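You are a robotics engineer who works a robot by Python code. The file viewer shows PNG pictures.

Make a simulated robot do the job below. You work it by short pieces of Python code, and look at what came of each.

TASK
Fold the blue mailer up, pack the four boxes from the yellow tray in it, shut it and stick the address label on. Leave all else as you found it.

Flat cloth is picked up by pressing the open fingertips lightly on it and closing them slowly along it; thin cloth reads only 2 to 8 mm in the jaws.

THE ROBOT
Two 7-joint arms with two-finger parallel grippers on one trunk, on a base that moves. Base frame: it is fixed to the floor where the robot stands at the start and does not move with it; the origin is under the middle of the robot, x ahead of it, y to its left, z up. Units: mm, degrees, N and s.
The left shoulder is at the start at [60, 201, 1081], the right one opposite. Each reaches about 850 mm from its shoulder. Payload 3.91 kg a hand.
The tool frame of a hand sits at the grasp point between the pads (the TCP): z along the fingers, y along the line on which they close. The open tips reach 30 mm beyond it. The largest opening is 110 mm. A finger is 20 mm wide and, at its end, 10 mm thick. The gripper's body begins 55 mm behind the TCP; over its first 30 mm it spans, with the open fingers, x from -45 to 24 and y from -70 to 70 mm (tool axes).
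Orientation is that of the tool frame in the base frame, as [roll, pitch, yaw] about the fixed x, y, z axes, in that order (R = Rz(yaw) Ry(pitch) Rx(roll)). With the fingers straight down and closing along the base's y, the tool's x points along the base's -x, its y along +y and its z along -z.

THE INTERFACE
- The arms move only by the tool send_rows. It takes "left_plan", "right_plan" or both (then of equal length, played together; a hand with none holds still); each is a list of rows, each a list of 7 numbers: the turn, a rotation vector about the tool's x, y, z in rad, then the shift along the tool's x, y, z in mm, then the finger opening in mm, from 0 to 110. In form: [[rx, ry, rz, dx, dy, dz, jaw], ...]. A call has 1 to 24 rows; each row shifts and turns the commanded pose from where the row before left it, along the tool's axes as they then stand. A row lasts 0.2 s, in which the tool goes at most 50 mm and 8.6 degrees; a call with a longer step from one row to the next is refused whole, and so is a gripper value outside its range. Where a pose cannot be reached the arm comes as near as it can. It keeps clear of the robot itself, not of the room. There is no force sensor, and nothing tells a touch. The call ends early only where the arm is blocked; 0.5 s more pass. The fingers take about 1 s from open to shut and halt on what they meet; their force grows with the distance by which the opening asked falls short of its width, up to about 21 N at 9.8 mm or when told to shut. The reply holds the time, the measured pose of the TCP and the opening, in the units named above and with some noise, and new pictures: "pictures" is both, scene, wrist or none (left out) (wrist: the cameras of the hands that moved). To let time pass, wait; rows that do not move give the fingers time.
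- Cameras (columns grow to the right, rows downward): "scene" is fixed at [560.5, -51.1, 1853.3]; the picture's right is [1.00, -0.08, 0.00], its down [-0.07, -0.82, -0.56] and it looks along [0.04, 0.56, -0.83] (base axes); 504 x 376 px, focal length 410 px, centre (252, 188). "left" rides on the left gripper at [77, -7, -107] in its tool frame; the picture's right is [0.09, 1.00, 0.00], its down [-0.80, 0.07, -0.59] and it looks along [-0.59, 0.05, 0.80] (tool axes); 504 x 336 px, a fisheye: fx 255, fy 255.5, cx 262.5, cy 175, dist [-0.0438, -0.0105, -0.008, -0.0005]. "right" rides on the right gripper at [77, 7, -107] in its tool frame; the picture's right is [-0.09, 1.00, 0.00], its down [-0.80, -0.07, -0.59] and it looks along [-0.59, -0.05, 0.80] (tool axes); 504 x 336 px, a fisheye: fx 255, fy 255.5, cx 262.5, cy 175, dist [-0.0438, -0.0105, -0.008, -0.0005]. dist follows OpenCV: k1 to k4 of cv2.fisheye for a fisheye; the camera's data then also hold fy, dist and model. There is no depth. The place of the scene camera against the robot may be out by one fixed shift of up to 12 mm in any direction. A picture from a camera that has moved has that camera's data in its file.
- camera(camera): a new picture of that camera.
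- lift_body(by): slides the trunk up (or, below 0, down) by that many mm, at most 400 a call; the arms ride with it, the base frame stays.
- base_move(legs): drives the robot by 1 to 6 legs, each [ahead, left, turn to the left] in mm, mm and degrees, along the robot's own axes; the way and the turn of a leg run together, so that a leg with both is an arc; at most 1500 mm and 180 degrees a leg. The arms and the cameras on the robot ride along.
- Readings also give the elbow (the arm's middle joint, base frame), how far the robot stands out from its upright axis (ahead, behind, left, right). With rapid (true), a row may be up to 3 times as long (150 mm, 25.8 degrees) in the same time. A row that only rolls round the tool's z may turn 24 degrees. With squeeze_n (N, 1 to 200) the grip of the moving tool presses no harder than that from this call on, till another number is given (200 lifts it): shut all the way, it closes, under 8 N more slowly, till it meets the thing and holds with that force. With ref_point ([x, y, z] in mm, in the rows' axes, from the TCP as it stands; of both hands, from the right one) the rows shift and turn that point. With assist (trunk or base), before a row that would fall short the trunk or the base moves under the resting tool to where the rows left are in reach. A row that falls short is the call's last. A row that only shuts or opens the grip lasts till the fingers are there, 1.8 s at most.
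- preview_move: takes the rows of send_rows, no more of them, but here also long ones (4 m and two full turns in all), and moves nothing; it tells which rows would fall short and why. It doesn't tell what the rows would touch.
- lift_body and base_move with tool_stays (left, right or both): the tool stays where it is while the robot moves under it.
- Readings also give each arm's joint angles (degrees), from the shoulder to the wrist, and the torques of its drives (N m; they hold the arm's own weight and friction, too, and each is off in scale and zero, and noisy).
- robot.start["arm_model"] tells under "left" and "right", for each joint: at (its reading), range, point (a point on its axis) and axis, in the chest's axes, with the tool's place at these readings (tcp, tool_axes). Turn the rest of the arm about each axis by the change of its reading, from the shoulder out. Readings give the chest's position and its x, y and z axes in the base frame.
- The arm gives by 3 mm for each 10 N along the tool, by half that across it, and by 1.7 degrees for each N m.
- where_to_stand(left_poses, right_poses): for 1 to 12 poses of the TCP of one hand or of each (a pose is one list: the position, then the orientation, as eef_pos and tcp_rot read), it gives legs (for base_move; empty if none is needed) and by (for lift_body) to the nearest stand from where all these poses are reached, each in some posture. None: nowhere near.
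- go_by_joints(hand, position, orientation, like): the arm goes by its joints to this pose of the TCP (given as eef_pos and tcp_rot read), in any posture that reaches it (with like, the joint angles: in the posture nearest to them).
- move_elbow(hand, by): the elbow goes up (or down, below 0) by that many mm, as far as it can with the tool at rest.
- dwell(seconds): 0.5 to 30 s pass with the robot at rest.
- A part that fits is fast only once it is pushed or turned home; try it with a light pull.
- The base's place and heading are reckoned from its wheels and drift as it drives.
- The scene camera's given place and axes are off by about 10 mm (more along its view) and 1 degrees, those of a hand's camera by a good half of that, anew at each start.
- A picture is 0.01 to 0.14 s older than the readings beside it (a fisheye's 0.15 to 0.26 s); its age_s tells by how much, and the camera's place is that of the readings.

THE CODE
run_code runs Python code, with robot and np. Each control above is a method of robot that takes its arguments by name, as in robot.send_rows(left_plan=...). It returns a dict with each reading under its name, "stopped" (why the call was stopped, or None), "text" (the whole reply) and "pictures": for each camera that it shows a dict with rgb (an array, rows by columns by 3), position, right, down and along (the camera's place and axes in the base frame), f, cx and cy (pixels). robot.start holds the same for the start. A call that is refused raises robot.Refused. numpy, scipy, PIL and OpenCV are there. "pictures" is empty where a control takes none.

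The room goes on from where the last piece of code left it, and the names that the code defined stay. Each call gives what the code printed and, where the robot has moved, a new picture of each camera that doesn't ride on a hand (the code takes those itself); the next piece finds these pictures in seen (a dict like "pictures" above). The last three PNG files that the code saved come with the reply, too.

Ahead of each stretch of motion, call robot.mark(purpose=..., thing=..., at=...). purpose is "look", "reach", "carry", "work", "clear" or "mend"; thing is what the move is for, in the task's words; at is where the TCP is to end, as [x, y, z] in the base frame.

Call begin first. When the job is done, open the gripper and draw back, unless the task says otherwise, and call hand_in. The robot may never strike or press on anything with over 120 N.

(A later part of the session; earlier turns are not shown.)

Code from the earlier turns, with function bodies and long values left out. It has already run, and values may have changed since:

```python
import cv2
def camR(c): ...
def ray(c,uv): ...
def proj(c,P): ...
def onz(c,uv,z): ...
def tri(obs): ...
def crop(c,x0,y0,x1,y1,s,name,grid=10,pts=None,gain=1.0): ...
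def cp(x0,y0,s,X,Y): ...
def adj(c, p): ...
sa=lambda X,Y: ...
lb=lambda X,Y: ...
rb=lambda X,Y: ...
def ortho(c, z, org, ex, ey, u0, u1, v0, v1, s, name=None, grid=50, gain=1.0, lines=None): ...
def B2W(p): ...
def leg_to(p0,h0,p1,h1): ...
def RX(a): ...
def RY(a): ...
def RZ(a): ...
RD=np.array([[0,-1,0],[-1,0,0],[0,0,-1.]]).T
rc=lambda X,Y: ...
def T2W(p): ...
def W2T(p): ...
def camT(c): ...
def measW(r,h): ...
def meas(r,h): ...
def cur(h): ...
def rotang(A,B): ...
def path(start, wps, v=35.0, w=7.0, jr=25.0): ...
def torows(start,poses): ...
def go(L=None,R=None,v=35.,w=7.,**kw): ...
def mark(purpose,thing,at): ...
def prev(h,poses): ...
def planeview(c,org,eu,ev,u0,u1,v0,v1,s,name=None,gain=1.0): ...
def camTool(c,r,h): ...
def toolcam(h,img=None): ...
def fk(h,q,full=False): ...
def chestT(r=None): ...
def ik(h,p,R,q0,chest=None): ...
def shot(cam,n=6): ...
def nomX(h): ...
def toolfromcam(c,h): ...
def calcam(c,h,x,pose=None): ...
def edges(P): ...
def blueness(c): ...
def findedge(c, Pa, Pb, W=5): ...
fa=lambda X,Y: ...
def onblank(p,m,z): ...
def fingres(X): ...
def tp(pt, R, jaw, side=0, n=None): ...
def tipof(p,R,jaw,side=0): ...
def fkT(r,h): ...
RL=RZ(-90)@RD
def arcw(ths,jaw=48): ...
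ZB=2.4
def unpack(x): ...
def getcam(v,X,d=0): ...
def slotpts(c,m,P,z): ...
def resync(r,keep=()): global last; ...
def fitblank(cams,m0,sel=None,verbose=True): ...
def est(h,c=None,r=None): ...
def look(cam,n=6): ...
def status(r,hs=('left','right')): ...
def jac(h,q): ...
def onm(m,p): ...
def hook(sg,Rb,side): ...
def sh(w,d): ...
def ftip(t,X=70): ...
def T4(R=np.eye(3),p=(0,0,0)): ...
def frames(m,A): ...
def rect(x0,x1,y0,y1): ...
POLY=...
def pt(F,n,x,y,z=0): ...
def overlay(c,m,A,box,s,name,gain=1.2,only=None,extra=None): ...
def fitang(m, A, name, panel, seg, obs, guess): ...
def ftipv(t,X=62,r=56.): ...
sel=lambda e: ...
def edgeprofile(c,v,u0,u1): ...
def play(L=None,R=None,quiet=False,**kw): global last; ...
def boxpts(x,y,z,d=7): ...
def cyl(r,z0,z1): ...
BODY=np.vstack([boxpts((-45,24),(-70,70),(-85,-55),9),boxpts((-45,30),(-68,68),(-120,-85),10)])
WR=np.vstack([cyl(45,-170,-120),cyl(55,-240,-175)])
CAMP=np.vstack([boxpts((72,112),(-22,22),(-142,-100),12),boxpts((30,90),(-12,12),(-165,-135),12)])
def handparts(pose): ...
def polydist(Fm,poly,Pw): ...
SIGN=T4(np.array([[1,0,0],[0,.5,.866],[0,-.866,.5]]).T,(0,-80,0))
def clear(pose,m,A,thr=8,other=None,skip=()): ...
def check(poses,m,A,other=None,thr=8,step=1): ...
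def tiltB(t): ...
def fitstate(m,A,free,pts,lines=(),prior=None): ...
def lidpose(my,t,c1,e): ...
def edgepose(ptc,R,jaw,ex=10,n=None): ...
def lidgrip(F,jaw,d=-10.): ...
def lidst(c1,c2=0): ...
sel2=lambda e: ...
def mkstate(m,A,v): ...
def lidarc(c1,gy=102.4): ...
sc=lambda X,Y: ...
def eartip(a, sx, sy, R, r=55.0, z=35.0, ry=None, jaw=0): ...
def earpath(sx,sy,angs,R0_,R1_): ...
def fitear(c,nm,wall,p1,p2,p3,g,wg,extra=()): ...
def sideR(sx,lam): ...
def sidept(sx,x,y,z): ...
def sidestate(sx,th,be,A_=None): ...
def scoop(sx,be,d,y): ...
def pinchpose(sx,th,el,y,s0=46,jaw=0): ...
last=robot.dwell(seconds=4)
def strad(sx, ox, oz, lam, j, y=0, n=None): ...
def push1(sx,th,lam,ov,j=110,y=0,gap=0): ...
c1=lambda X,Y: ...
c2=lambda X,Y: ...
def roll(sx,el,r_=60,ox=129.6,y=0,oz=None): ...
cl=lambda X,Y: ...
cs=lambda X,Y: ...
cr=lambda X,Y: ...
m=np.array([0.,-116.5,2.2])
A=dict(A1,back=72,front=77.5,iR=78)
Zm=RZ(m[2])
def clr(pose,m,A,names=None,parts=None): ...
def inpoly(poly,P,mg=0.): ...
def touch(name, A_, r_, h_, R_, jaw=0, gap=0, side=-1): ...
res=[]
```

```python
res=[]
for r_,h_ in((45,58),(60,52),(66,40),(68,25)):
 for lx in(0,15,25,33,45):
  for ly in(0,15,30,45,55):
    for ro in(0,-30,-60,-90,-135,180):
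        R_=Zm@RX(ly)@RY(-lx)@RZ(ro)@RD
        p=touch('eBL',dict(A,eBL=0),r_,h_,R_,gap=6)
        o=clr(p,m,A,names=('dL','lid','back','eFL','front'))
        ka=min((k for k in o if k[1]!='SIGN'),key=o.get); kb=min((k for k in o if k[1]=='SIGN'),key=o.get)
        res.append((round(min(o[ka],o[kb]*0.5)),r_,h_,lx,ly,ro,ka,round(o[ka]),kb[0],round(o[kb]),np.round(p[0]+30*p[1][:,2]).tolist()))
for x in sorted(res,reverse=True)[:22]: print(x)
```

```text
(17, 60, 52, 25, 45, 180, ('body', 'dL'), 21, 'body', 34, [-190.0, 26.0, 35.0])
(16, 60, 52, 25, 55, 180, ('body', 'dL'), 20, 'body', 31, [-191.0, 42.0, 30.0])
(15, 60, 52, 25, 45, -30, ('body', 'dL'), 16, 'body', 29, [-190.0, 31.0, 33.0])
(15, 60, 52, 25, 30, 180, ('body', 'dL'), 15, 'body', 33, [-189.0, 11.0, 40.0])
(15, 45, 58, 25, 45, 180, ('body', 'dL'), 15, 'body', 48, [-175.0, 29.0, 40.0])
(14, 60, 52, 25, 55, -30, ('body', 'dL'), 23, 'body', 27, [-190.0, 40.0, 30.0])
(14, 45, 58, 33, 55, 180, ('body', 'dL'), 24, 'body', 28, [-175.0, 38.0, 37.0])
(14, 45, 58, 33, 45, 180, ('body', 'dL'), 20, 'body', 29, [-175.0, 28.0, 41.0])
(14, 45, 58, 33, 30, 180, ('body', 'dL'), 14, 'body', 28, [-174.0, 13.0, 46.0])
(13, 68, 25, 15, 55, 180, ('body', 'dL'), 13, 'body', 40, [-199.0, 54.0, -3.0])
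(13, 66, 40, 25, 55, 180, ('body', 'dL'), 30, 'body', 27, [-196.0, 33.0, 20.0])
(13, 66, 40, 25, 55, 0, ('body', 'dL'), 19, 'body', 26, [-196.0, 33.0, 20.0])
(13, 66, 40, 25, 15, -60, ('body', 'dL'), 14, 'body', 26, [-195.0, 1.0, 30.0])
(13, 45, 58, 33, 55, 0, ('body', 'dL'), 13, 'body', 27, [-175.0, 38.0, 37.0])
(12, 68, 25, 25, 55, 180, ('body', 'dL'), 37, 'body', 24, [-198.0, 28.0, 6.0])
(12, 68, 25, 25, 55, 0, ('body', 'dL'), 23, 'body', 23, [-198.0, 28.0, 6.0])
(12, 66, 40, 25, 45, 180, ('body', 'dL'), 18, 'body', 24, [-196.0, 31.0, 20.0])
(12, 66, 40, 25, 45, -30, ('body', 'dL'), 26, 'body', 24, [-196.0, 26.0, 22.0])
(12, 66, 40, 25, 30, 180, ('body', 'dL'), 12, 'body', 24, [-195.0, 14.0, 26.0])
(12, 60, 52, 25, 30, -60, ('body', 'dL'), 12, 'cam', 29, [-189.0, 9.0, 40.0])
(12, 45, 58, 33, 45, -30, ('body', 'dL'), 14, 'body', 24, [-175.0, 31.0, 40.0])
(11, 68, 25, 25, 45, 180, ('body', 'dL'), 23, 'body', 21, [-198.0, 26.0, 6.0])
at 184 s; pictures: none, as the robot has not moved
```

```python
def touch(name,A_,r_,h_,R_,jaw=0,gap=0,side=-1,f=0):
    F=frames(m,A_)[name]; c=(F@np.array([r_,h_,0,1.]))[:3]
    p=(c-R_@np.array([0,f*(jaw/2+5),30.]),R_,jaw)
    Pw=[]
    for sg in((1,-1) if f==0 else (f,)):
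        a=np.vstack([boxpts((-10,10),(jaw/2,jaw/2+10),(0,30),2.5),boxpts((-10,10),(jaw/2,jaw/2+13),(-40,0),3)]); a[:,1]*=sg; Pw.append(a@R_.T+p[0])
    Pw=np.vstack(Pw); Q=(np.c_[Pw,np.ones(len(Pw))]@np.linalg.inv(F).T)[:,:3]; ok=inpoly(POLY[name],Q[:,:2],0.5)
    d=(-2.6-gap-Q[ok,2].max()) if side<0 else (gap-Q[ok,2].min())
    return (p[0]+F[:3,2]*d,p[1],jaw)
def RLl(lx,ly): return RZ(m[2])@RX(ly)@RY(-lx)@RL
angs=np.r_[np.arange(0,150,12.5),154]
I=np.interp
def blpose(a,gap=0): return touch('eBL',dict(A,eBL=a),I(a,[0,60],[58,53]),I(a,[0,40,90,154],[49,45,28,35]),RLl(I(a,[0,60],[10,20]),I(a,[0,60,154],[18,12,8])),I(a,[0,60],[110,30]),gap,-1,1)
qe=[blpose(a) for a in angs]
s0_=blpose(0,7); up=(s0_[0]+np.array([-3,-2,30]),s0_[1],110)
w=[(cur('left')[0]+[-35,5,42],RLl(14,6),100),(up[0]+[8,-30,3],up[1],110),up,s0_]
qa=path(cur('left'),w,v=35,w=7)
print(len(qa)); check(qa,m,A,other=[cur('right')],thr=10); print('--')
check(qe,m,[dict(A,eBL=a) for a in angs],other=[cur('right')],thr=10)
for p in [up,s0_]+qe: print(np.round((np.linalg.inv(frames(m,A)['base'])@np.r_[p[0]+p[1]@[0,p[2]/2+5,30],1])[:3]),round(p[2]),end=' | ')
prev('left',qa+qe)
```

```text
7
4 ['f+-eBL 6']
6 ['f+-eBL 6', 'f--oL 0', 'f--TABLE -1']
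--
0 ['f+-eBL 1', 'f--oL 0', 'f--TABLE 1']
1 ['f+-eBL 1', 'f--oL 9']
2 ['f+-eBL 1']
3 ['f+-eBL 0']
4 ['f+-eBL 0']
5 ['f+-eBL 0', 'f--eBL 3']
6 ['f+-eBL 0', 'f--eBL 5']
7 ['f+-eBL 0', 'f--eBL 8']
8 ['f+-eBL 0']
9 ['f+-eBL 0']
10 ['f+-eBL 0']
11 ['f+-eBL 0']
12 ['f+-eBL 0']
[-185.  125.   67.] 110 | [-182.  127.   37.] 110 | [-182.  120.   39.] 110 | [-185.  106.   42.] 93 | [-184.   91.   46.] 77 | [-179.   77.   49.] 60 | [-171.   64.   49.] 43 | [-161.   54.   48.] 30 | [-151.   46.   46.] 30 | [-139.   40.   44.] 30 | [-127.   38.   44.] 30 | [-115.   39.   46.] 30 | [-104.   43.   46.] 30 | [-93.  49.  45.] 30 | [-81.  62.  43.] 30 | left preview: every row is in reach
at 184 s; pictures: scene
```

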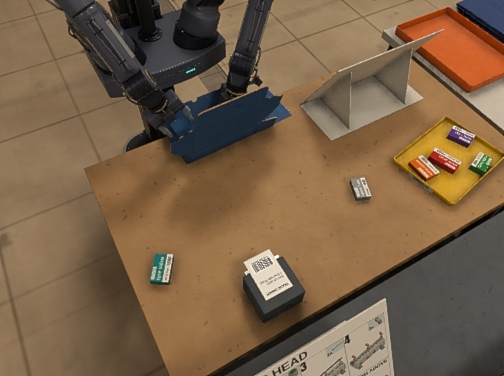

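```python
def blpose(a,gap=0): return touch('eBL',dict(A,eBL=a),I(a,[0,60],[58,53]),I(a,[0,40,90,154],[56,47,28,35]),RLl(I(a,[0,60],[10,20]),I(a,[0,60,154],[12,10,8])),I(a,[0,70],[104,24]),gap,-1,1)
qe=[blpose(a) for a in angs]
s0_=blpose(0,7); up=(s0_[0]+np.array([-3,-1,30]),s0_[1],104)
w=[(cur('left')[0]+[-35,8,48],RLl(14,5),100),(up[0]+[8,-28,6],up[1],104),up,s0_]
qa=path(cur('left'),w,v=35,w=7)
print(len(qa)); check(qa,m,A,other=[cur('right')],thr=14); print('--')
check(qe,m,[dict(A,eBL=a) for a in angs],other=[cur('right')],thr=14)
for p in [up,s0_]+qe: print(np.round((np.linalg.inv(frames(m,A)['base'])@np.r_[p[0]+p[1]@[0,p[2]/2+5,30],1])[:3]),round(p[2]),end=' | ')
print(min(v for k,v in clr(s0_,m,A,names=()).items()))
prev('left',qa+qe)
```

```text
7
5 ['f+-eBL 13', 'f+-dL 8']
6 ['f+-eBL 6', 'f+-dL 13', 'body-dL 7']
--
0 ['f+-eBL 0', 'body-dL 14']
1 ['f+-eBL 1']
2 ['f+-eBL 1']
3 ['f+-eBL 0']
4 ['f+-eBL 0']
5 ['f+-eBL 0', 'f--eBL 6']
6 ['f+-eBL 0', 'f--eBL 0']
7 ['f+-eBL 0', 'f--eBL 3']
8 ['f+-eBL 0', 'f--eBL 7']
9 ['f+-eBL 0', 'f--eBL 13']
10 ['f+-eBL 0']
11 ['f+-eBL 0']
12 ['f+-eBL 0']
[-185.  120.   76.] 104 | [-182.  121.   46.] 104 | [-182.  114.   48.] 104 | [-184.  103.   49.] 90 | [-183.   90.   50.] 75 | [-178.   77.   51.] 61 | [-170.   64.   51.] 47 | [-161.   54.   49.] 33 | [-151.   46.   47.] 24 | [-139.   40.   44.] 24 | [-127.   38.   44.] 24 | [-115.   39.   46.] 24 | [-104.   43.   46.] 24 | [-93.  49.  45.] 24 | [-81.  62.  43.] 24 | 63.87986176954931
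left preview: every row is in reach
at 184 s; pictures: scene
```

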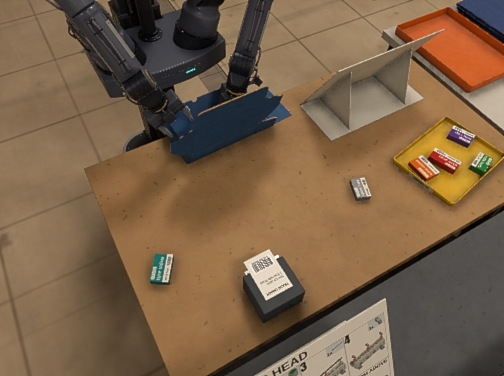

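```python
def blpose(a,gap=0): return touch('eBL',dict(A,eBL=a),I(a,[0,60],[60,53]),I(a,[0,40,90,154],[55,47,28,35]),RLl(I(a,[0,60],[17,20]),I(a,[0,60,154],[14,10,8])),I(a,[0,70],[104,24]),gap,-1,1)
qe=[blpose(a) for a in angs]
s0_=blpose(0,5); up=(s0_[0]+np.array([-8,0,29]),s0_[1],104)
w=[(cur('left')[0]+[-35,8,48],RLl(16,6),100),(up[0]+[10,-28,7],up[1],104),up,s0_]
qa=path(cur('left'),w,v=35,w=7)
print(len(qa)); check(qa,m,A,other=[cur('right')],thr=14); print('--')
check(qe[:3],m,[dict(A,eBL=a) for a in angs],other=[cur('right')],thr=14)
def force(h,r0,r1):
    J=jac(h,np.array(r1[h+'_joint angles'])); d=np.array(r1[h+'_joint torques'])-np.array(r0[h+'_joint torques'])
    return np.linalg.lstsq(J[:3].T,d,rcond=None)[0]
rfree=last
pc,Rc_,j=cur('right'); j=last['right_gripper_width']
mark('work','blue mailer, hold it down',pc+[0,0,-5])
r=play(R=path((pc,Rc_,j),[(pc+[0,0,-5],Rc_,j,2)]))
print('force on mailer',force('right',rfree,r))
```

```text
7
5 ['f+-eBL 14']
6 ['f+-eBL 5', 'f--oL 14', 'body-dL 13']
--
0 ['f+-eBL 0']
1 ['f+-eBL 0']
2 ['f+-eBL 0']
right cmd [ 108.3 -108.4  106.8] err [-1.7 -1.2  1.3] rot [ 0.6 -0.7 -0.1] jaw 72.3 q [ -9  36  -6 113  12  31  -8] tq [-5.22, -8.1, 0.24, -1.34, -0.32, 0.32, -0.03]
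force on mailer [ 4.3 -2.5  0.2]
at 186 s; pictures: scene
```

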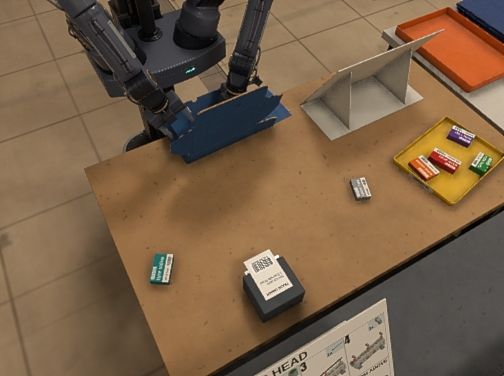

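```python
pc,Rc_,j=cur('right')
r=play(R=path((pc,Rc_,j),[(pc+[1,0,-5],Rc_,j,2)]))
print('force on mailer',force('right',rfree,r))
Rc=look('right'); overlay(Rc,m,A,(130,0,504,240),3,'r.png',gain=1.3)
```

```text
right cmd [ 109.3 -108.4  101.8] err [-2.2 -0.4  3. ] rot [ 0.3 -0.2  0.2] jaw 73.5 q [ -8  37  -5 113  13  31  -9] tq [-2.56, -6.43, -0.76, -1.28, -0.65, -0.11, -0.1]
force on mailer [ 6.5 -0.5 -6.3]
at 186 s; pictures: scene, r.png
```

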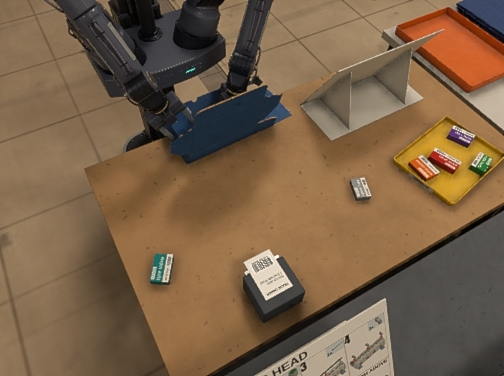

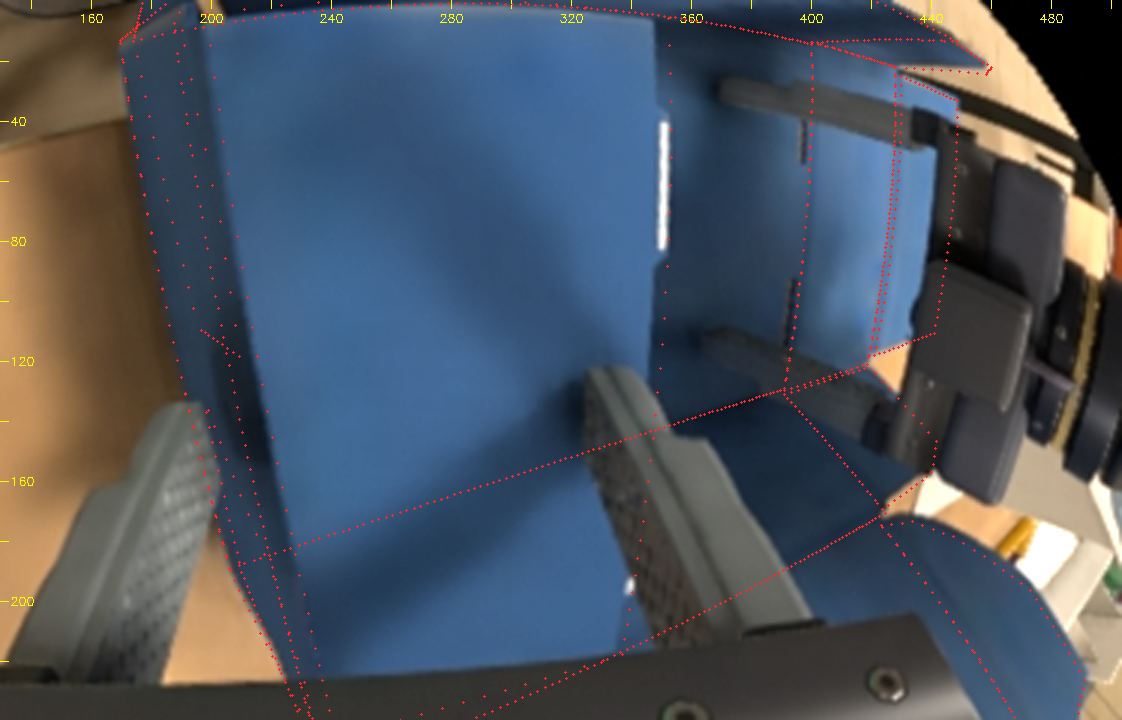

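```python
pc,Rc_,j=cur('right')
mark('reach','back left ear of the blue mailer',qa[-1][0])
r=play(L=qa,R=[(pc+[0,0,-3],Rc_,j)])
print('force on mailer',force('right',rfree,r))
Sc=look('scene'); Lc=look('left')
overlay(Sc,m,A,(150,60,310,180),6,'s.png',gain=1.4)
overlay(Lc,m,A,(0,0,504,336),2,'l.png')
```

```text
left cmd [-195.1  -66.6   61.7] err [ 0.5 -0.3 -1.4] rot [ 0.   0.  -0.1] jaw 104.1 q [ 27  40  20 112 -41  19 -68] tq [-5.01, -13.0, 3.31, -2.58, 0.08, -0.28, 0.04]
right cmd [ 109.3 -108.4   98.8] err [-2.  -0.6  1.6] rot [ 0.3 -0.6  0.3] jaw 72.5 q [ -8  37  -5 113  12  30  -9] tq [-4.44, -7.59, -0.51, -1.79, -0.45, -0.06, 0.02]
force on mailer [ 5.1 -0.7 -2.5]
at 189 s; pictures: scene, s.png, l.png
```

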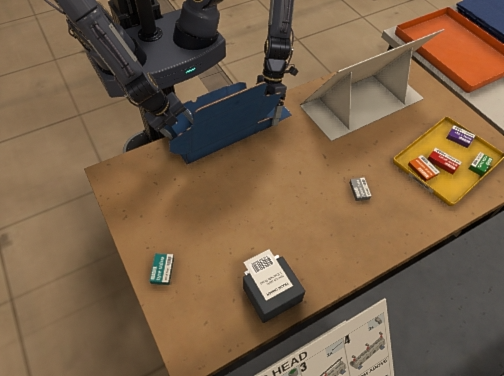

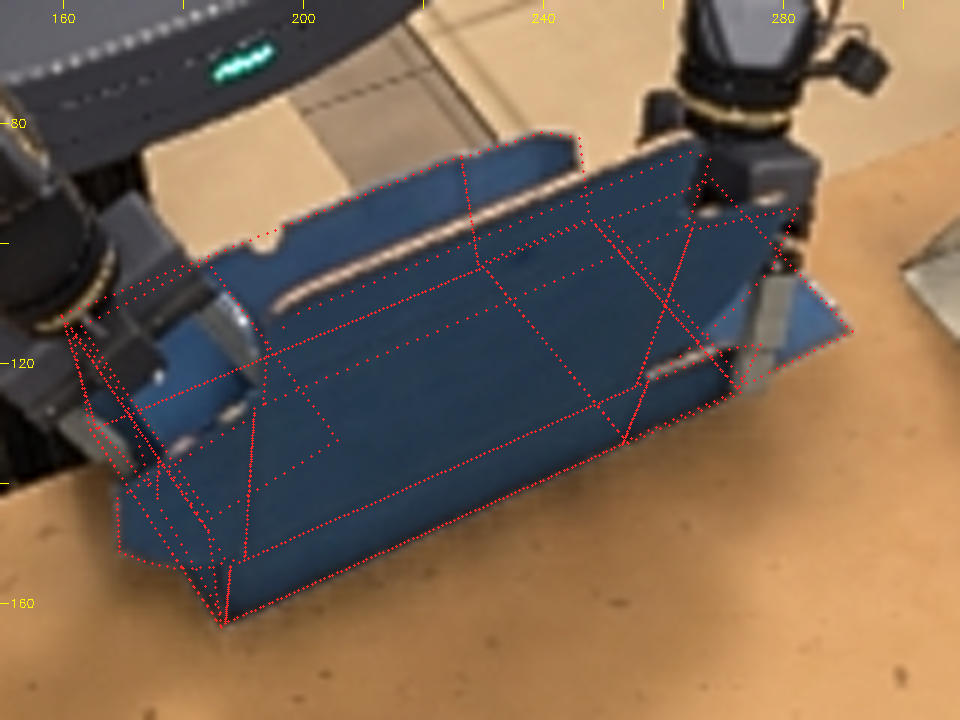

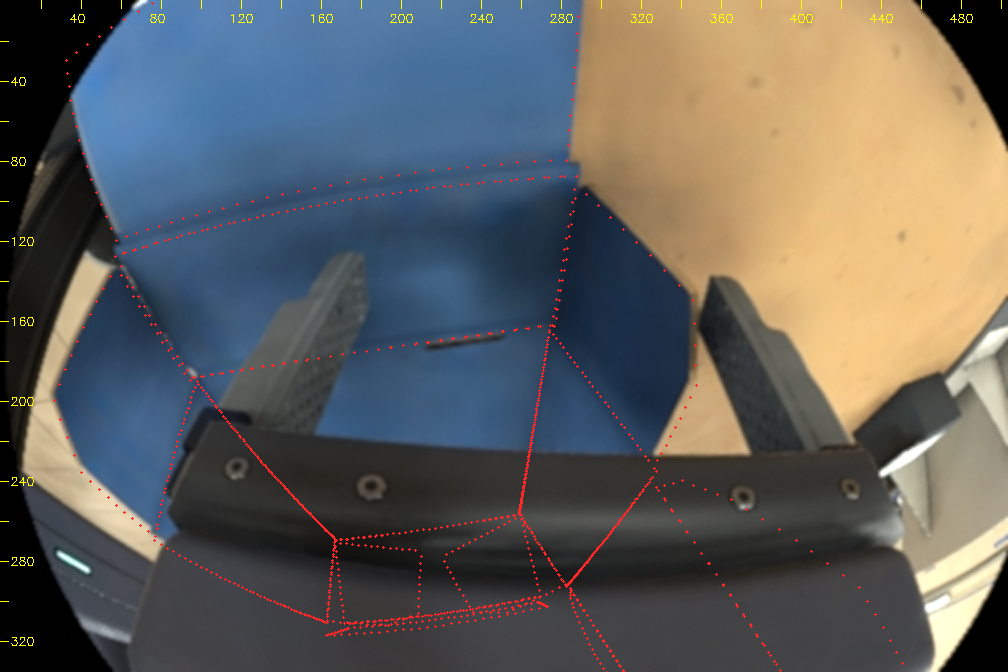

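```python
A['back']=73.5
qe=[blpose(a) for a in angs]
pc,Rc_,j=cur('right')
qr=[(pc+[0,0,-d],Rc_,j) for d in np.r_[3,6,np.linspace(7,13,len(qe)-2)]]
mark('work','back left ear of the blue mailer',qe[-1][0])
r=play(L=qe,R=qr)
print('force on mailer',force('right',rfree,r))
Sc=look('scene'); Lc=look('left'); Rc=look('right')
A['eBL']=154
overlay(Sc,m,A,(150,60,310,180),6,'s.png',gain=1.4)
overlay(Lc,m,A,(0,0,504,336),2,'l.png')
overlay(Rc,m,A,(0,0,504,336),2,'r.png')
```

```text
left cmd [-92.6 -80.3  70.5] err [ 1.  -1.3 -2.1] rot [-0.  -0.  -0.3] jaw 23.6 q [ 12  44  19 112 -38  22 -55] tq [-5.42, -12.73, 3.59, -2.98, 0.11, -0.45, 0.05]
right cmd [ 109.3 -108.4   85.8] err [-2.  -0.3  6.7] rot [0.3 0.8 0.3] jaw 74.1 q [ -6  38  -4 113  13  30 -11] tq [-3.14, -3.64, -1.83, -0.28, -1.05, -0.79, 0.05]
force on mailer [  4.3   0.2 -14.6]
at 192 s; pictures: scene, s.png, l.png, r.png
```

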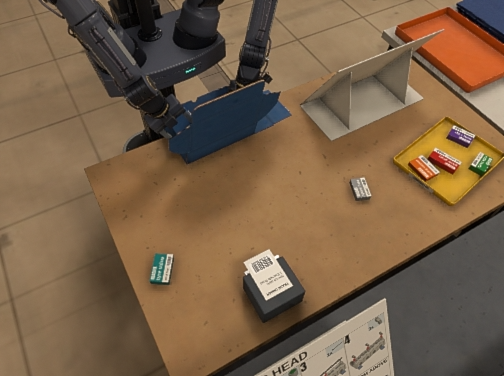

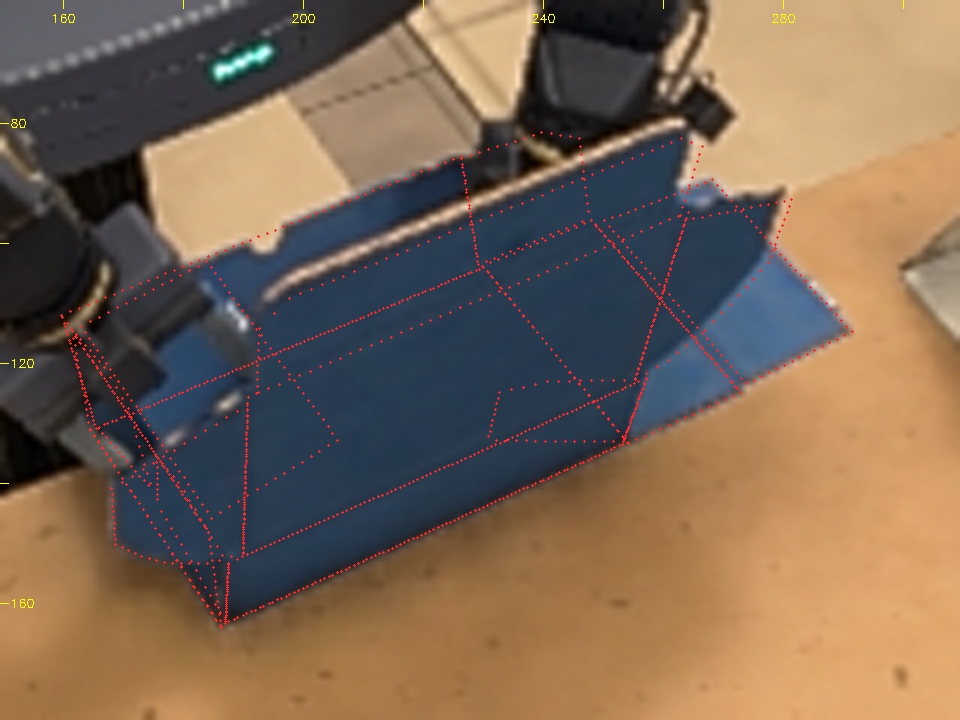

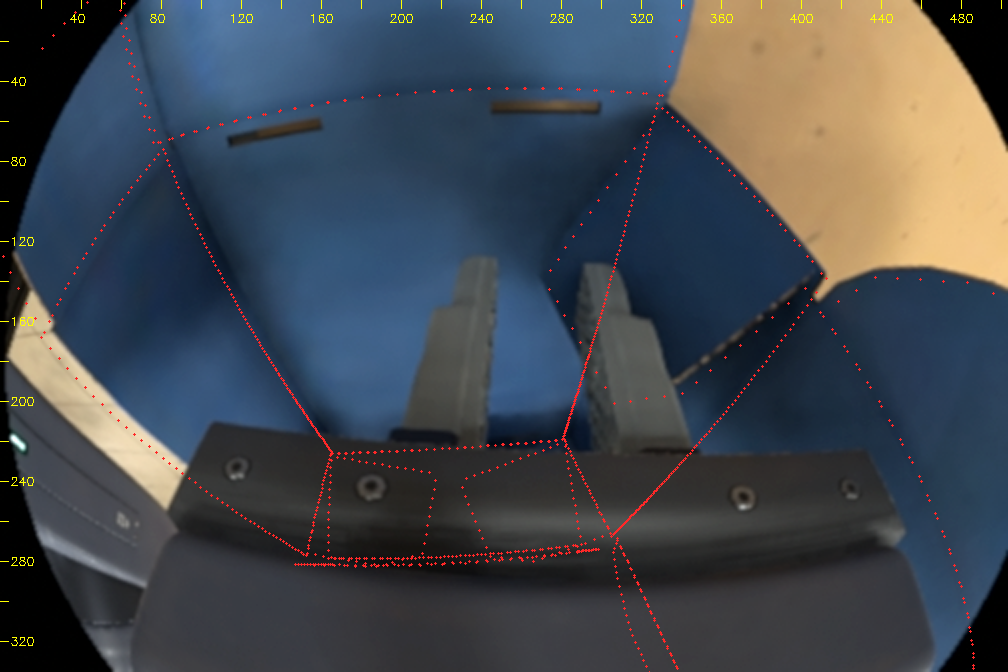

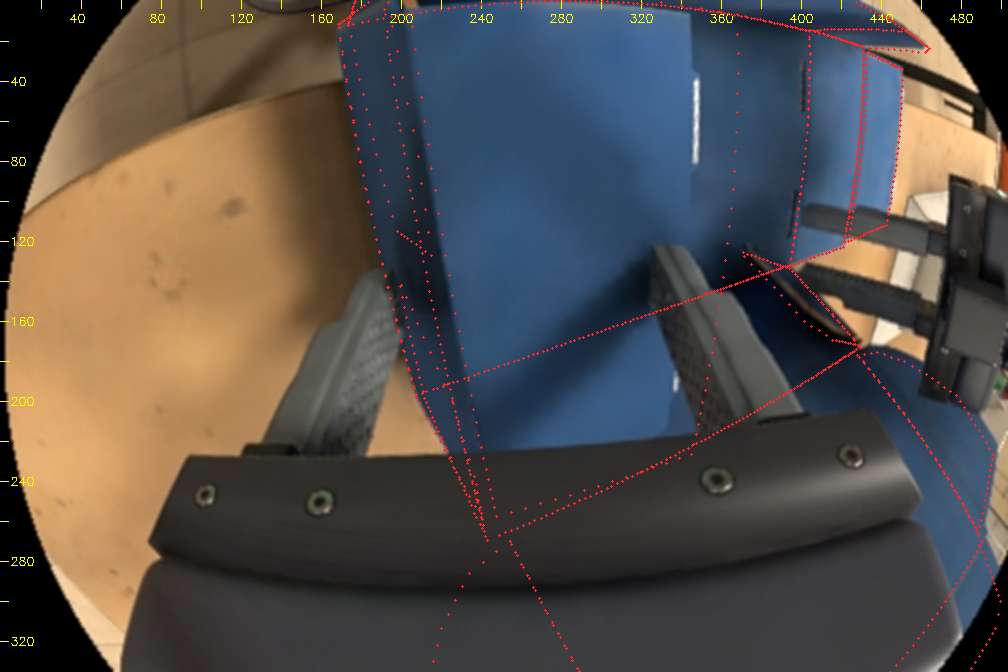

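```python
A['back']=75.5; A['front']=78.5; A['iR']=88
def flpose(a,gap=0): return touch('eFL',dict(A,eFL=a),54,I(a,[0,40,90,154],[45,38,26,38]),RLl(I(a,[0,60,154],[28,30,34]),I(a,[0,90],[4,0])),0,gap,-1,0)
qf=[flpose(a) for a in angs]
s0_=flpose(0,6)
w=[tp(onm(m,[-122,2,62]),RLl(22,6),0),tp(onm(m,[-165,-60,96]),RLl(26,4),0),(s0_[0]+[0,-6,42],s0_[1],0),s0_]
qa=path(cur('left'),w,v=38,w=7)
A2=dict(A,eBL=90)
print(len(qa)); check(qa,m,A2,other=[cur('right')],thr=10); print('--')
check(qf,m,[dict(A2,eFL=a) for a in angs],other=[cur('right')],thr=10)
for p in [s0_]+qf: print(np.round((np.linalg.inv(frames(m,A)['base'])@np.r_[p[0]+p[1]@[0,0,30],1])[:3]),end=' | ')
prev('left',qa+qf)
```

```text
9
0 ['f+-eBL 2', 'f--eBL 7']
1 ['f+-eBL 4']
7 ['f+-eFL 7']
8 ['f+-eFL 6']
--
0 ['f+-eFL 0']
1 ['f+-eFL 0', 'f--eFL 10']
2 ['f+-eFL 0', 'f--eFL 9']
3 ['f+-eFL 0', 'f--eFL 8']
4 ['f+-eFL 0', 'f--eFL 6']
5 ['f+-eFL 0', 'f--eFL 5']
6 ['f+-eFL 0', 'f--eFL 3']
7 ['f+-eFL 0', 'f--eFL 0']
8 ['f+-eFL 2', 'f--eFL 0']
9 ['f+-eFL 4', 'f--eFL 0']
10 ['f+-eFL 6', 'f--eFL 0']
11 ['f+-eFL 7', 'f--eFL 0']
12 ['f+-eFL 9', 'f--eFL 0']
[-178. -111.   40.] | [-178. -105.   41.] | [-180.  -93.   41.] | [-180.  -81.   41.] | [-177.  -69.   42.] | [-171.  -58.   41.] | [-163.  -47.   40.] | [-152.  -39.   39.] | [-138.  -34.   37.] | [-127.  -32.   38.] | [-116.  -33.   41.] | [-105.  -36.   42.] | [-94. -42.  44.] | [-82. -53.  44.] | left preview: every row is in reach
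at 192 s; pictures: scene
```

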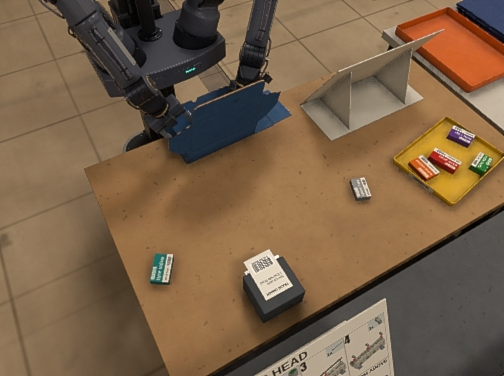

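```python
last=robot.dwell(seconds=6); print('force',force('right',rfree,last))
pc,Rc_,j=cur('right')
mark('work','front left ear of the blue mailer',qf[-1][0])
qq=qa+qf
qr=[(pc+[0,0,-d],Rc_,j) for d in np.r_[np.zeros(len(qa)-2),np.linspace(1,5,len(qf)+2)]]
r=play(L=qq,R=qr)
print('force on mailer',force('right',rfree,r))
Sc=look('scene'); Lc=look('left'); Rc=look('right')
A['eBL']=90; A['eFL']=154
overlay(Sc,m,A,(150,60,310,180),6,'s.png',gain=1.4)
overlay(Lc,m,A,(0,0,504,336),2,'l.png',gain=1.5)
overlay(Rc,m,A,(0,0,504,336),2,'r.png')
```

```text
force [ 4.8 -0.8 -7.2]
left cmd [ -96.6 -173.3   71.7] err [ 0.8 -0.7 -0.9] rot [ 0.2  0.1 -0.1] jaw 0.0 q [ 34  43  33 126 -24  19 -74] tq [-4.47, -11.81, 4.42, -0.48, 0.3, -0.11, 0.05]
right cmd [ 109.3 -108.4   80.8] err [-0.5 -0.1  4.4] rot [0.1 0.2 0.4] jaw 73.0 q [ -6  39  -4 113  13  29 -11] tq [-4.39, -5.43, -0.54, -1.0, -0.51, -0.76, 0.08]
force on mailer [ 2.8  0.  -8.9]
at 203 s; pictures: scene, s.png, l.png, r.png
```

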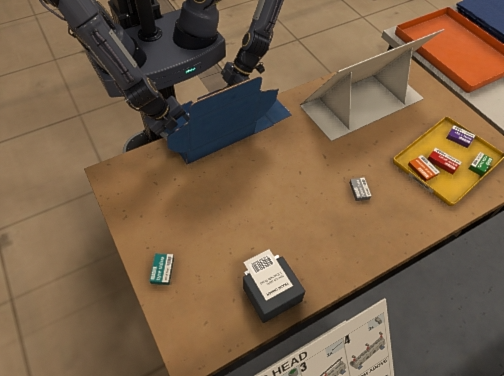

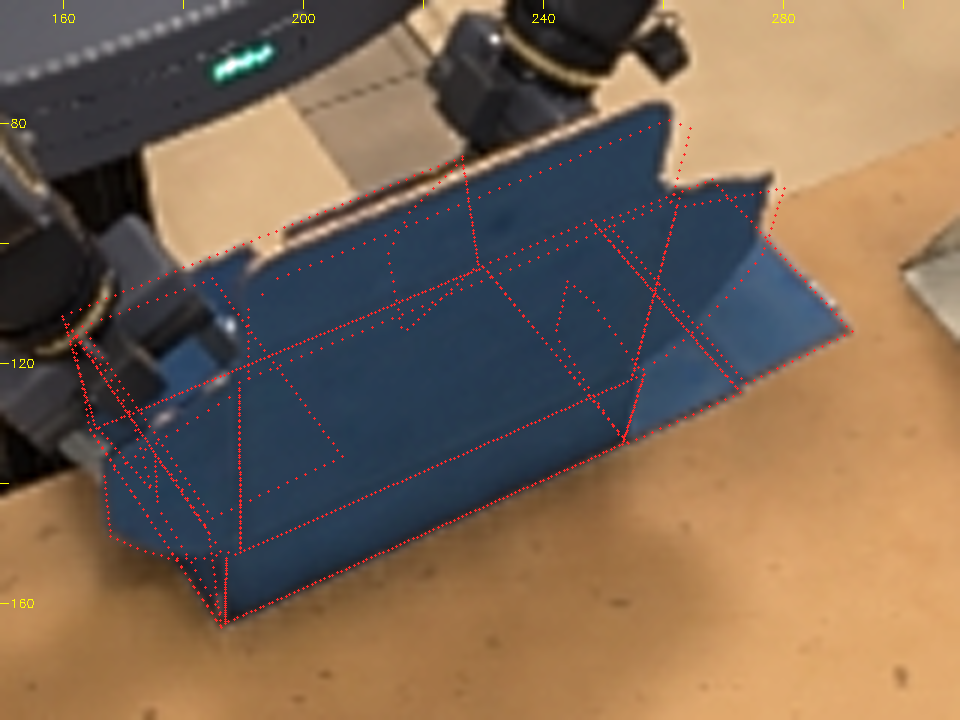

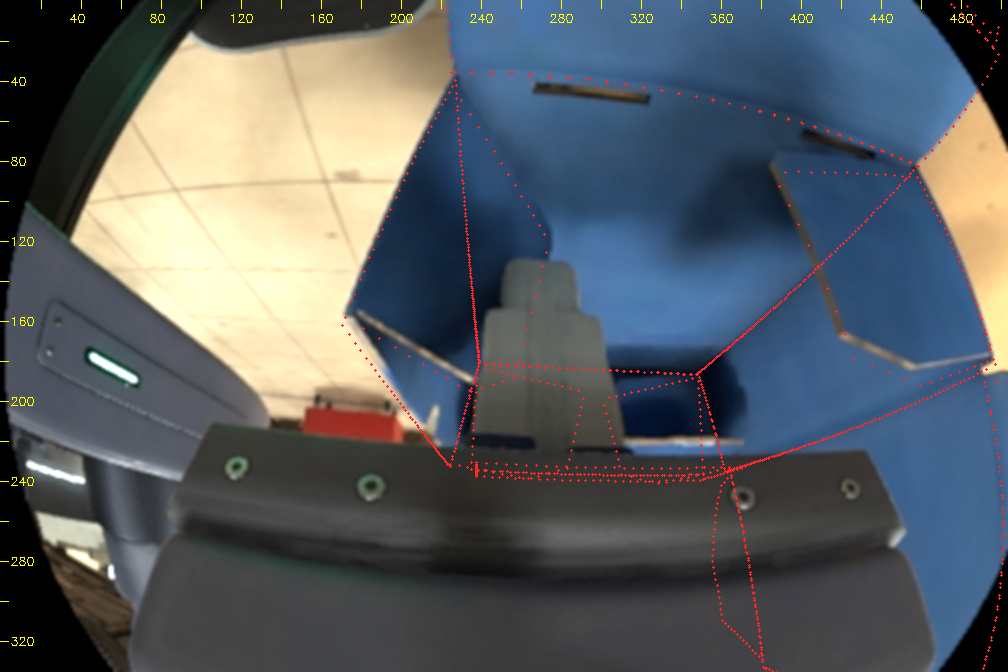

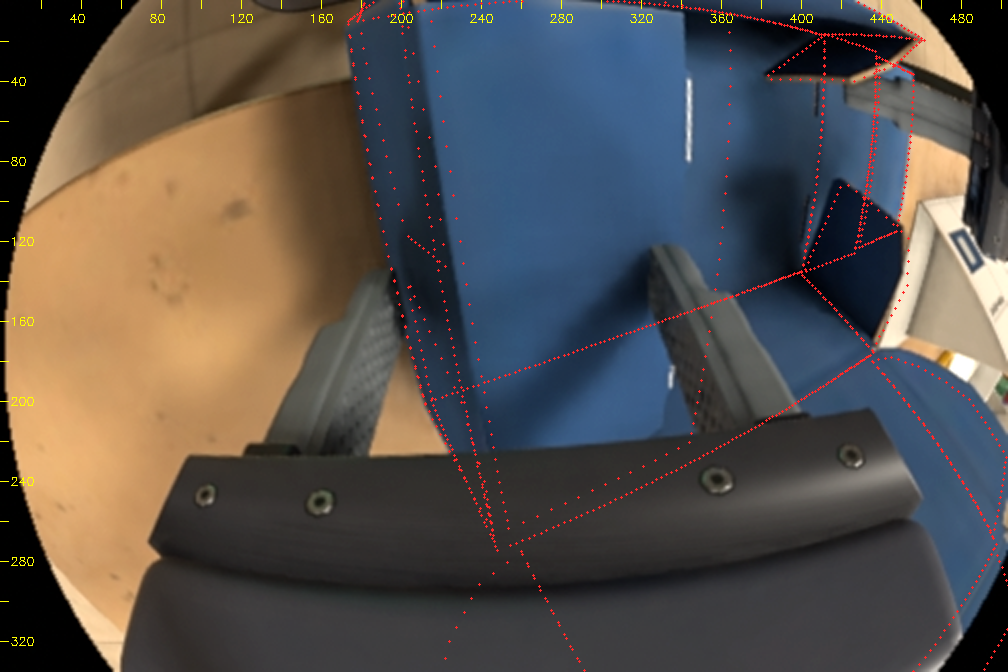

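```python
Lc=look('left',10)
crop(Lc,200,150,400,240,5,'l.png',gain=3.0,grid=10)
pts=[(Lc,cl(773,161),'eBL',(77,8,-1.3)),(Lc,cl(840,333),'eBL',(77,58,-1.3)),(Lc,cl(912,368),'eBL',(53,71,-1.3)),(Lc,cl(352,316),'front',(124.3,76.3,-1.3)),
 (Lc,cl(535,89),'base',(-121.2,-58)),(Lc,cl(650,99),'base',(-121.2,-27.5)),(Lc,cl(802,133),'base',(-121.2,27.5)),(Lc,cl(874,156),'base',(-121.2,58)),
 (Sc,cp(150,60,6,772,176),'dL',(67.6,129)),(Sc,cp(150,60,6,103,455),'dR',(67.6,129)),(Sc,cp(150,60,6,852,330),'iL',(76,75)),(Sc,cp(150,60,6,224,625),'base',(127.5,81)),
 (Rc,cl(766,75),'eFL',(77,8)),(Rc,cl(836,180),'eBL',(77,8)),(Rc,cl(689,120),'iR',(79.5,-42.7,-2.6))]
lines=[(Sc,cp(150,60,6,400,203),'tuck',(-98,69),(98,69)),(Sc,cp(150,60,6,600,123),'tuck',(-98,69),(98,69)),(Lc,cl(690,440),'iR',(77,-75,-1.3),(77,75,-1.3)),
 (Rc,cl(680,250),'iR',(76,-75,-2.6),(76,75,-2.6)),(Rc,cl(425,80),'sR',(3,-75,-2.6),(3,75,-2.6)),(Rc,cl(485,430),'sR',(3,-75,-2.6),(3,75,-2.6))]
m1,A1=fitstate(m,A,dict(mx=m[0],my=m[1],ma=m[2],oR=92,iR=100,front=80,back=78,eBL=90,eFL=154),pts,lines)
overlay(Lc,m1,A1,(200,150,400,240),5,'l2.png',gain=3.0)
overlay(Rc,m1,A1,(0,0,504,336),2,'r.png')
```

```text
{'mx': -1.6, 'my': -115.5, 'ma': 2.7, 'oR': 91.9, 'iR': 103.0, 'front': 81.2, 'back': 78.7, 'eBL': 91.0, 'eFL': 156.7} rms 1.23 max 5.1
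at 203 s; pictures: l.png, l2.png, r.png
```

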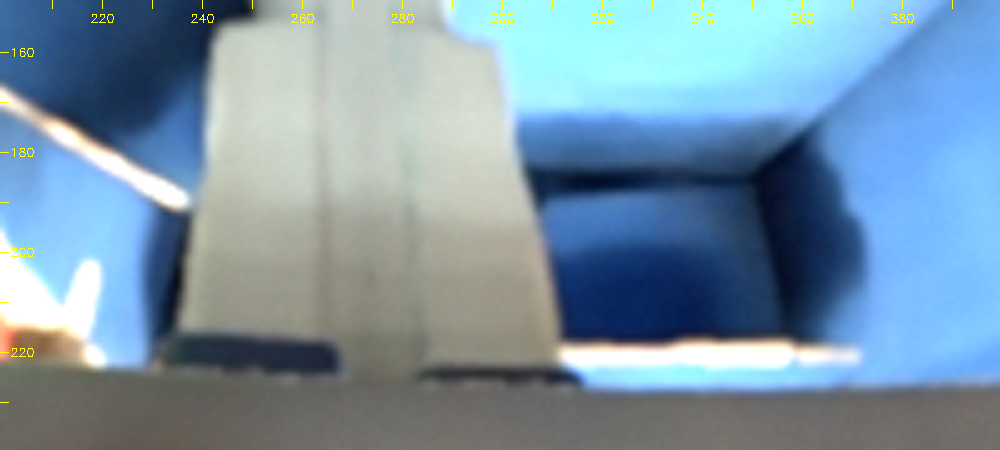

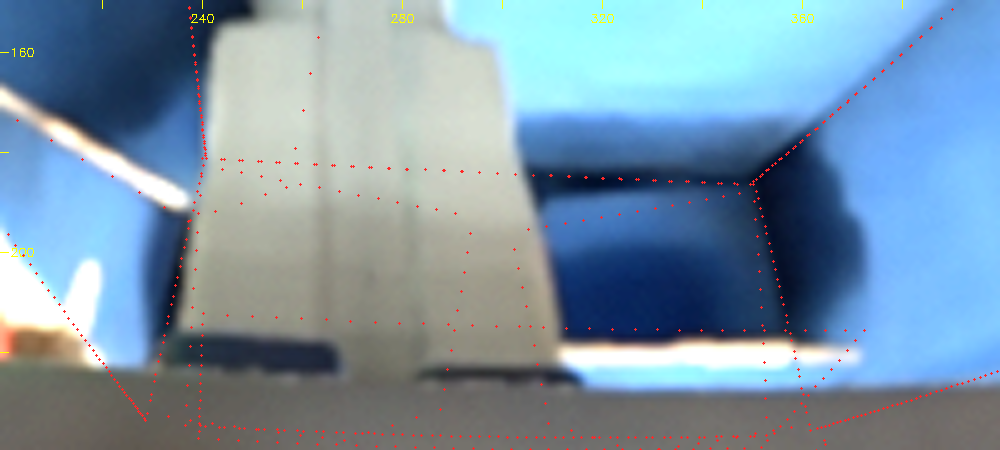

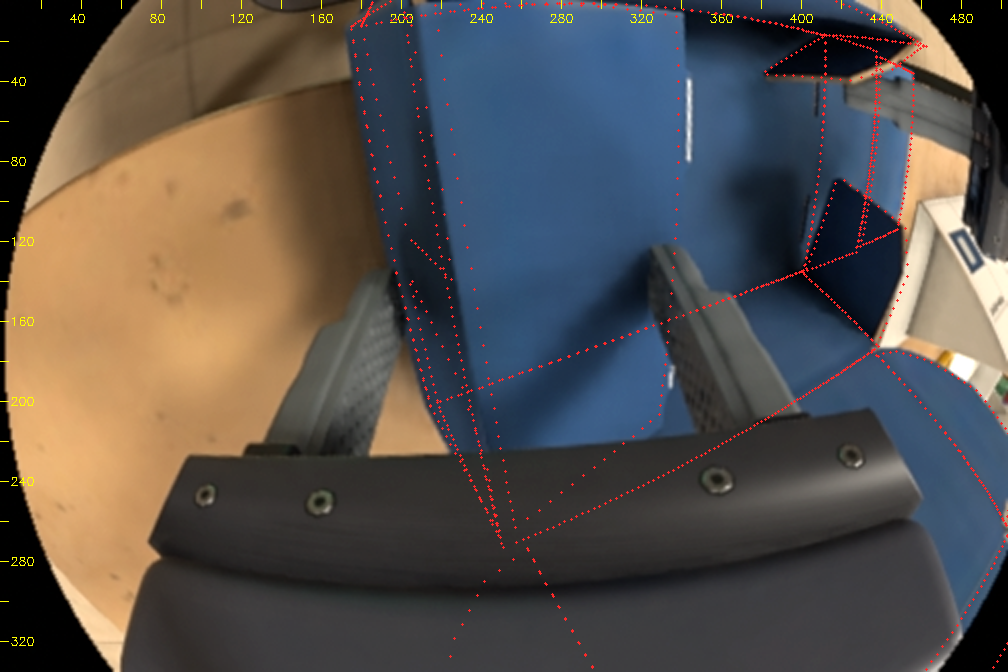

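```python
c3=lambda X,Y:cp(200,150,5,X,Y)
fitstate(m1,A1,dict(eBR=100),[],[(Lc,c3(548,197),'eBR',(0,3),(72,3)),(Lc,c3(650,188),'eBR',(0,3),(72,3))])
m,A=m1,dict(A1,iR=100); m[2]=2.5
A2=dict(A,eFL=92)
hov=tp(onm(m,[-125.5,1.5,97]),RLl(0,0),73)
w=[tp(onm(m,[-112,-26,62]),RLl(26,0),0),tp(onm(m,[-130,-8,96]),RLl(14,0),20),hov]
qa=path(cur('left'),w,v=30,w=7)
print(len(qa)); check(qa,m,A2,other=[cur('right')],thr=10)
prev('left',qa)
last=robot.dwell(seconds=6); print('force',force('right',rfree,last))
mark('reach','left ears of the blue mailer',qa[-1][0])
r=play(L=qa); print('force',force('right',rfree,last))
Sc=look('scene'); Lc=look('left'); Rc=look('right'); A=A2
overlay(Sc,m,A,(150,50,310,180),6,'s.png',gain=1.4)
overlay(Lc,m,A,(0,0,504,336),2,'l.png',gain=1.5)
overlay(Rc,m,A,(0,0,504,336),2,'r.png')
```

```text
{'eBR': 115.1} rms 0.85 max 1.4
6
0 ['f+-eFL 0', 'f--eFL 0']
1 ['f+-eFL 0', 'f--eFL 0']
2 ['f+-eFL 6', 'f--eFL 0']
left preview: every row is in reach
force [1.7 0.2 4.5]
left cmd [-127.  -119.5  127. ] err [ 0.8 -0.7 -0.9] rot [-0.1  0.2  0.1] jaw 73.2 q [ -1  34  15 113 -40  47 -43] tq [-4.1, -12.22, 2.7, -3.01, -0.03, -0.06, -0.03]
force [ 3.  -1.   4.6]
at 211 s; pictures: scene, s.png, l.png, r.png
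```

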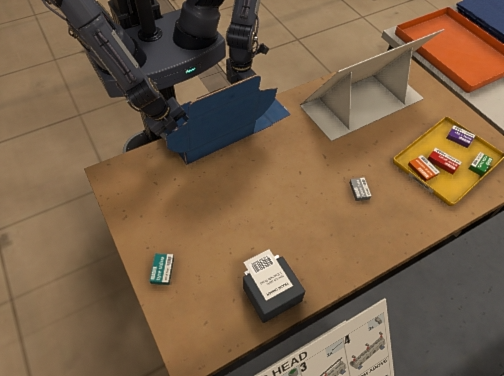

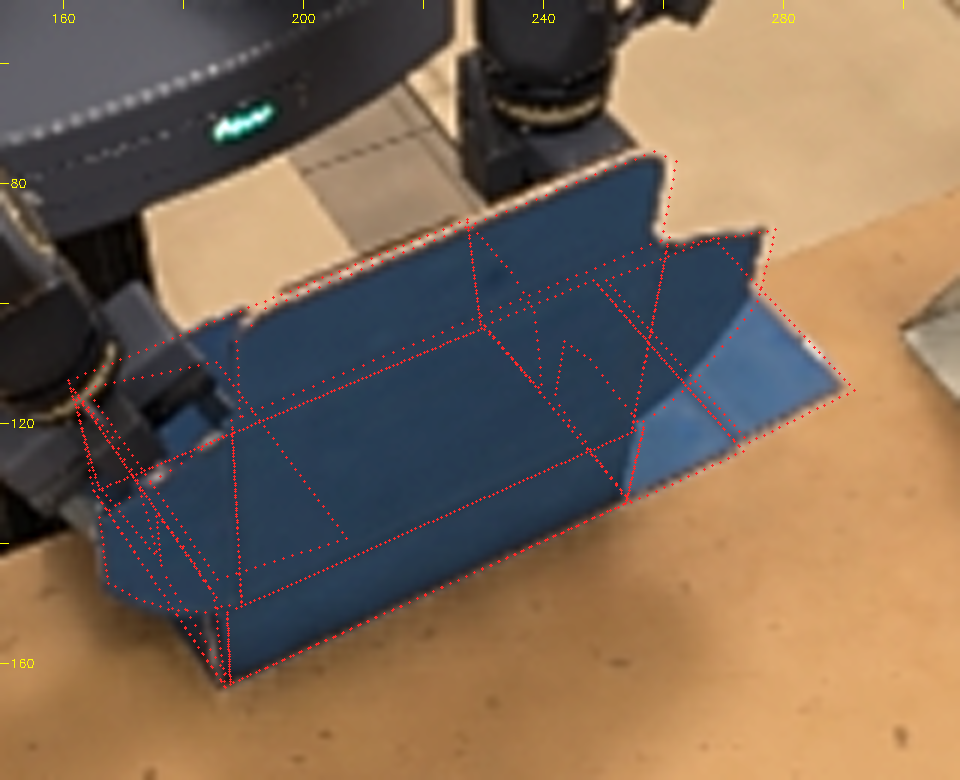

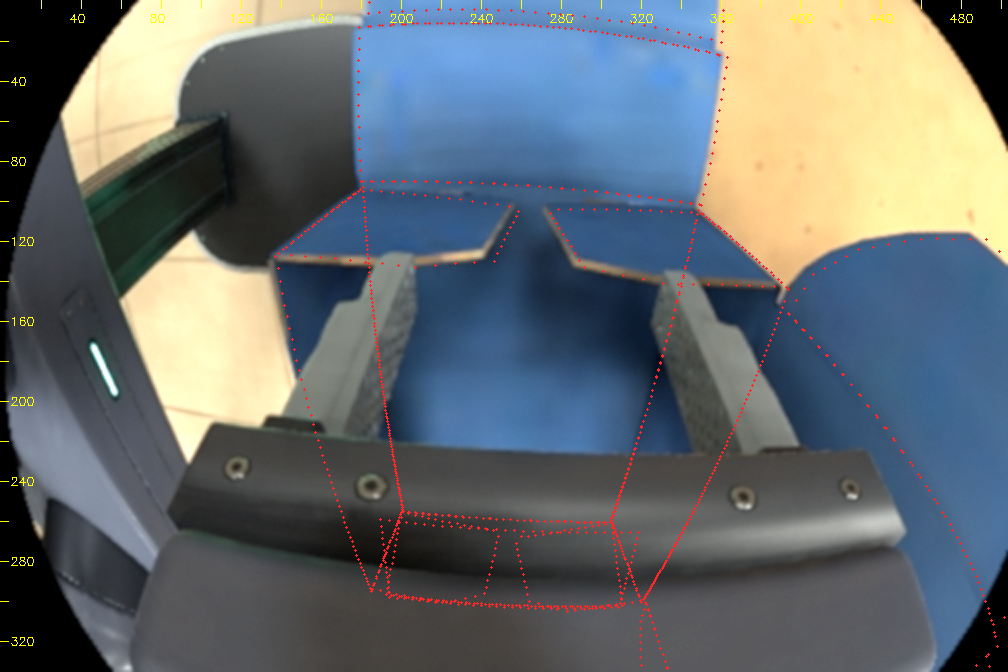

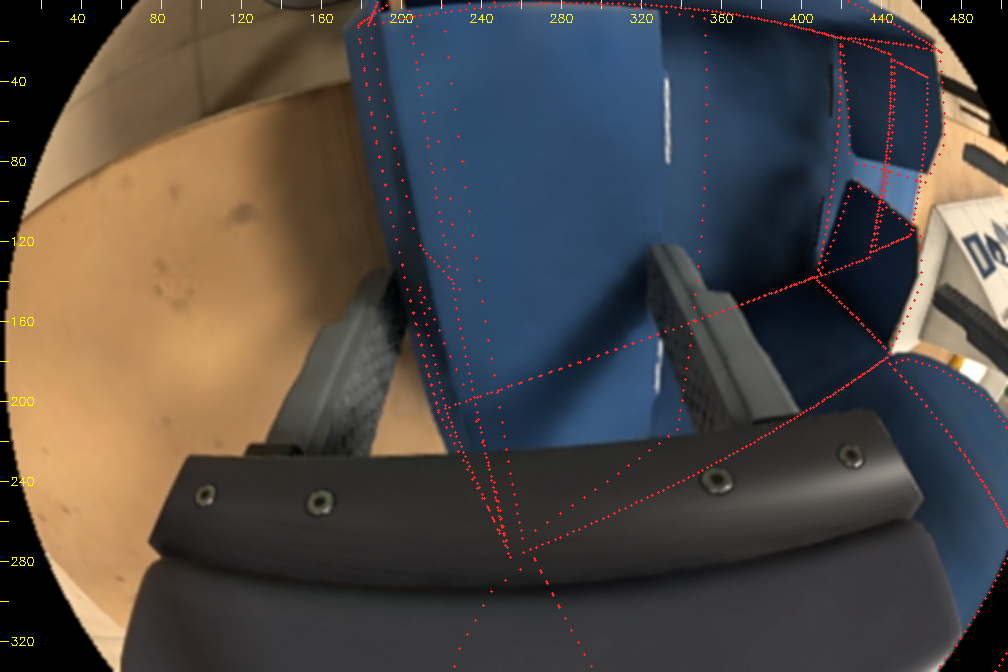

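```python
cs=lambda X,Y:cp(150,50,6,X,Y)
pts=[(Lc,cl(546,207),'eBL',(77,8,-1.3)),(Lc,cl(577,262),'eBL',(77,58,-1.3)),(Lc,cl(514,206),'eFL',(77,8,-1.3)),(Lc,cl(484,257),'eFL',(77,58,-1.3)),
 (Lc,cl(274,260),'front',(124.3,76.3,-1.3)),(Lc,cl(782,288),'back',(-124.3,76.3,-1.3)),(Lc,cl(722,54),'oL',(76,82)),(Lc,cl(353,28),'oL',(76,-82)),
 (Sc,cs(763,230),'dL',(67.6,129)),(Sc,cs(98,510),'dR',(67.6,129)),(Sc,cs(848,390),'iL',(76,75)),(Sc,cs(222,686),'base',(127.5,81)),
 (Rc,cl(851,153),'eFL',(77,8)),(Rc,cl(848,180),'eBL',(77,8)),(Rc,cl(667,120),'iR',(79.5,-42.7,-2.6)),(Rc,cl(346,32),'oR',(0,-82,-2.6))]
lines=[(Sc,cs(400,253),'tuck',(-98,69),(98,69)),(Sc,cs(600,170),'tuck',(-98,69),(98,69)),
 (Rc,cl(660,230),'iR',(76,-75,-2.6),(76,75,-2.6)),(Rc,cl(388,80),'sR',(3,-75,-2.6),(3,75,-2.6)),(Rc,cl(458,430),'sR',(3,-75,-2.6),(3,75,-2.6))]
m1,A1=fitstate(m,A,dict(mx=m[0],my=m[1],ma=m[2],oR=85,iR=110,front=80,back=79,eBL=90,eFL=90),pts,lines)
overlay(Lc,m1,A1,(100,0,450,240),3,'l.png',gain=1.5)
overlay(Rc,m1,A1,(130,0,504,240),3,'r.png',gain=1.5)
F=frames(m1,A1); pm,Rm=est('right')
for s in(-1,1):
    t=pm+Rm@np.array([0,s*last['right_gripper_width']/2,30]); print(s,(np.linalg.inv(F['base'])@np.r_[t,1])[:3]+[0,0,ZB],(np.linalg.inv(F['iR'])@np.r_[t,1])[:3])
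for n in('eFL','eBL'): print(n,(np.linalg.inv(F['base'])@np.r_[pt(F,n,53,71,-1.3),1])[:3]+[0,0,ZB])
```

```text
{'mx': -0.7, 'my': -117.0, 'ma': 3.0, 'oR': 87.1, 'iR': 113.5, 'front': 82.7, 'back': 78.9, 'eBL': 90.2, 'eFL': 91.6} rms 1.33 max 7.3
-1 [131.8   2.2  38.4] [10.1  2.2 42.9]
1 [65.2  2.6 66. ] [62.7  2.6 -6.3]
eFL [-124.1  -37.4   79.6]
eBL [-125.4   42.6   82.3]
at 211 s; pictures: l.png, r.png
```

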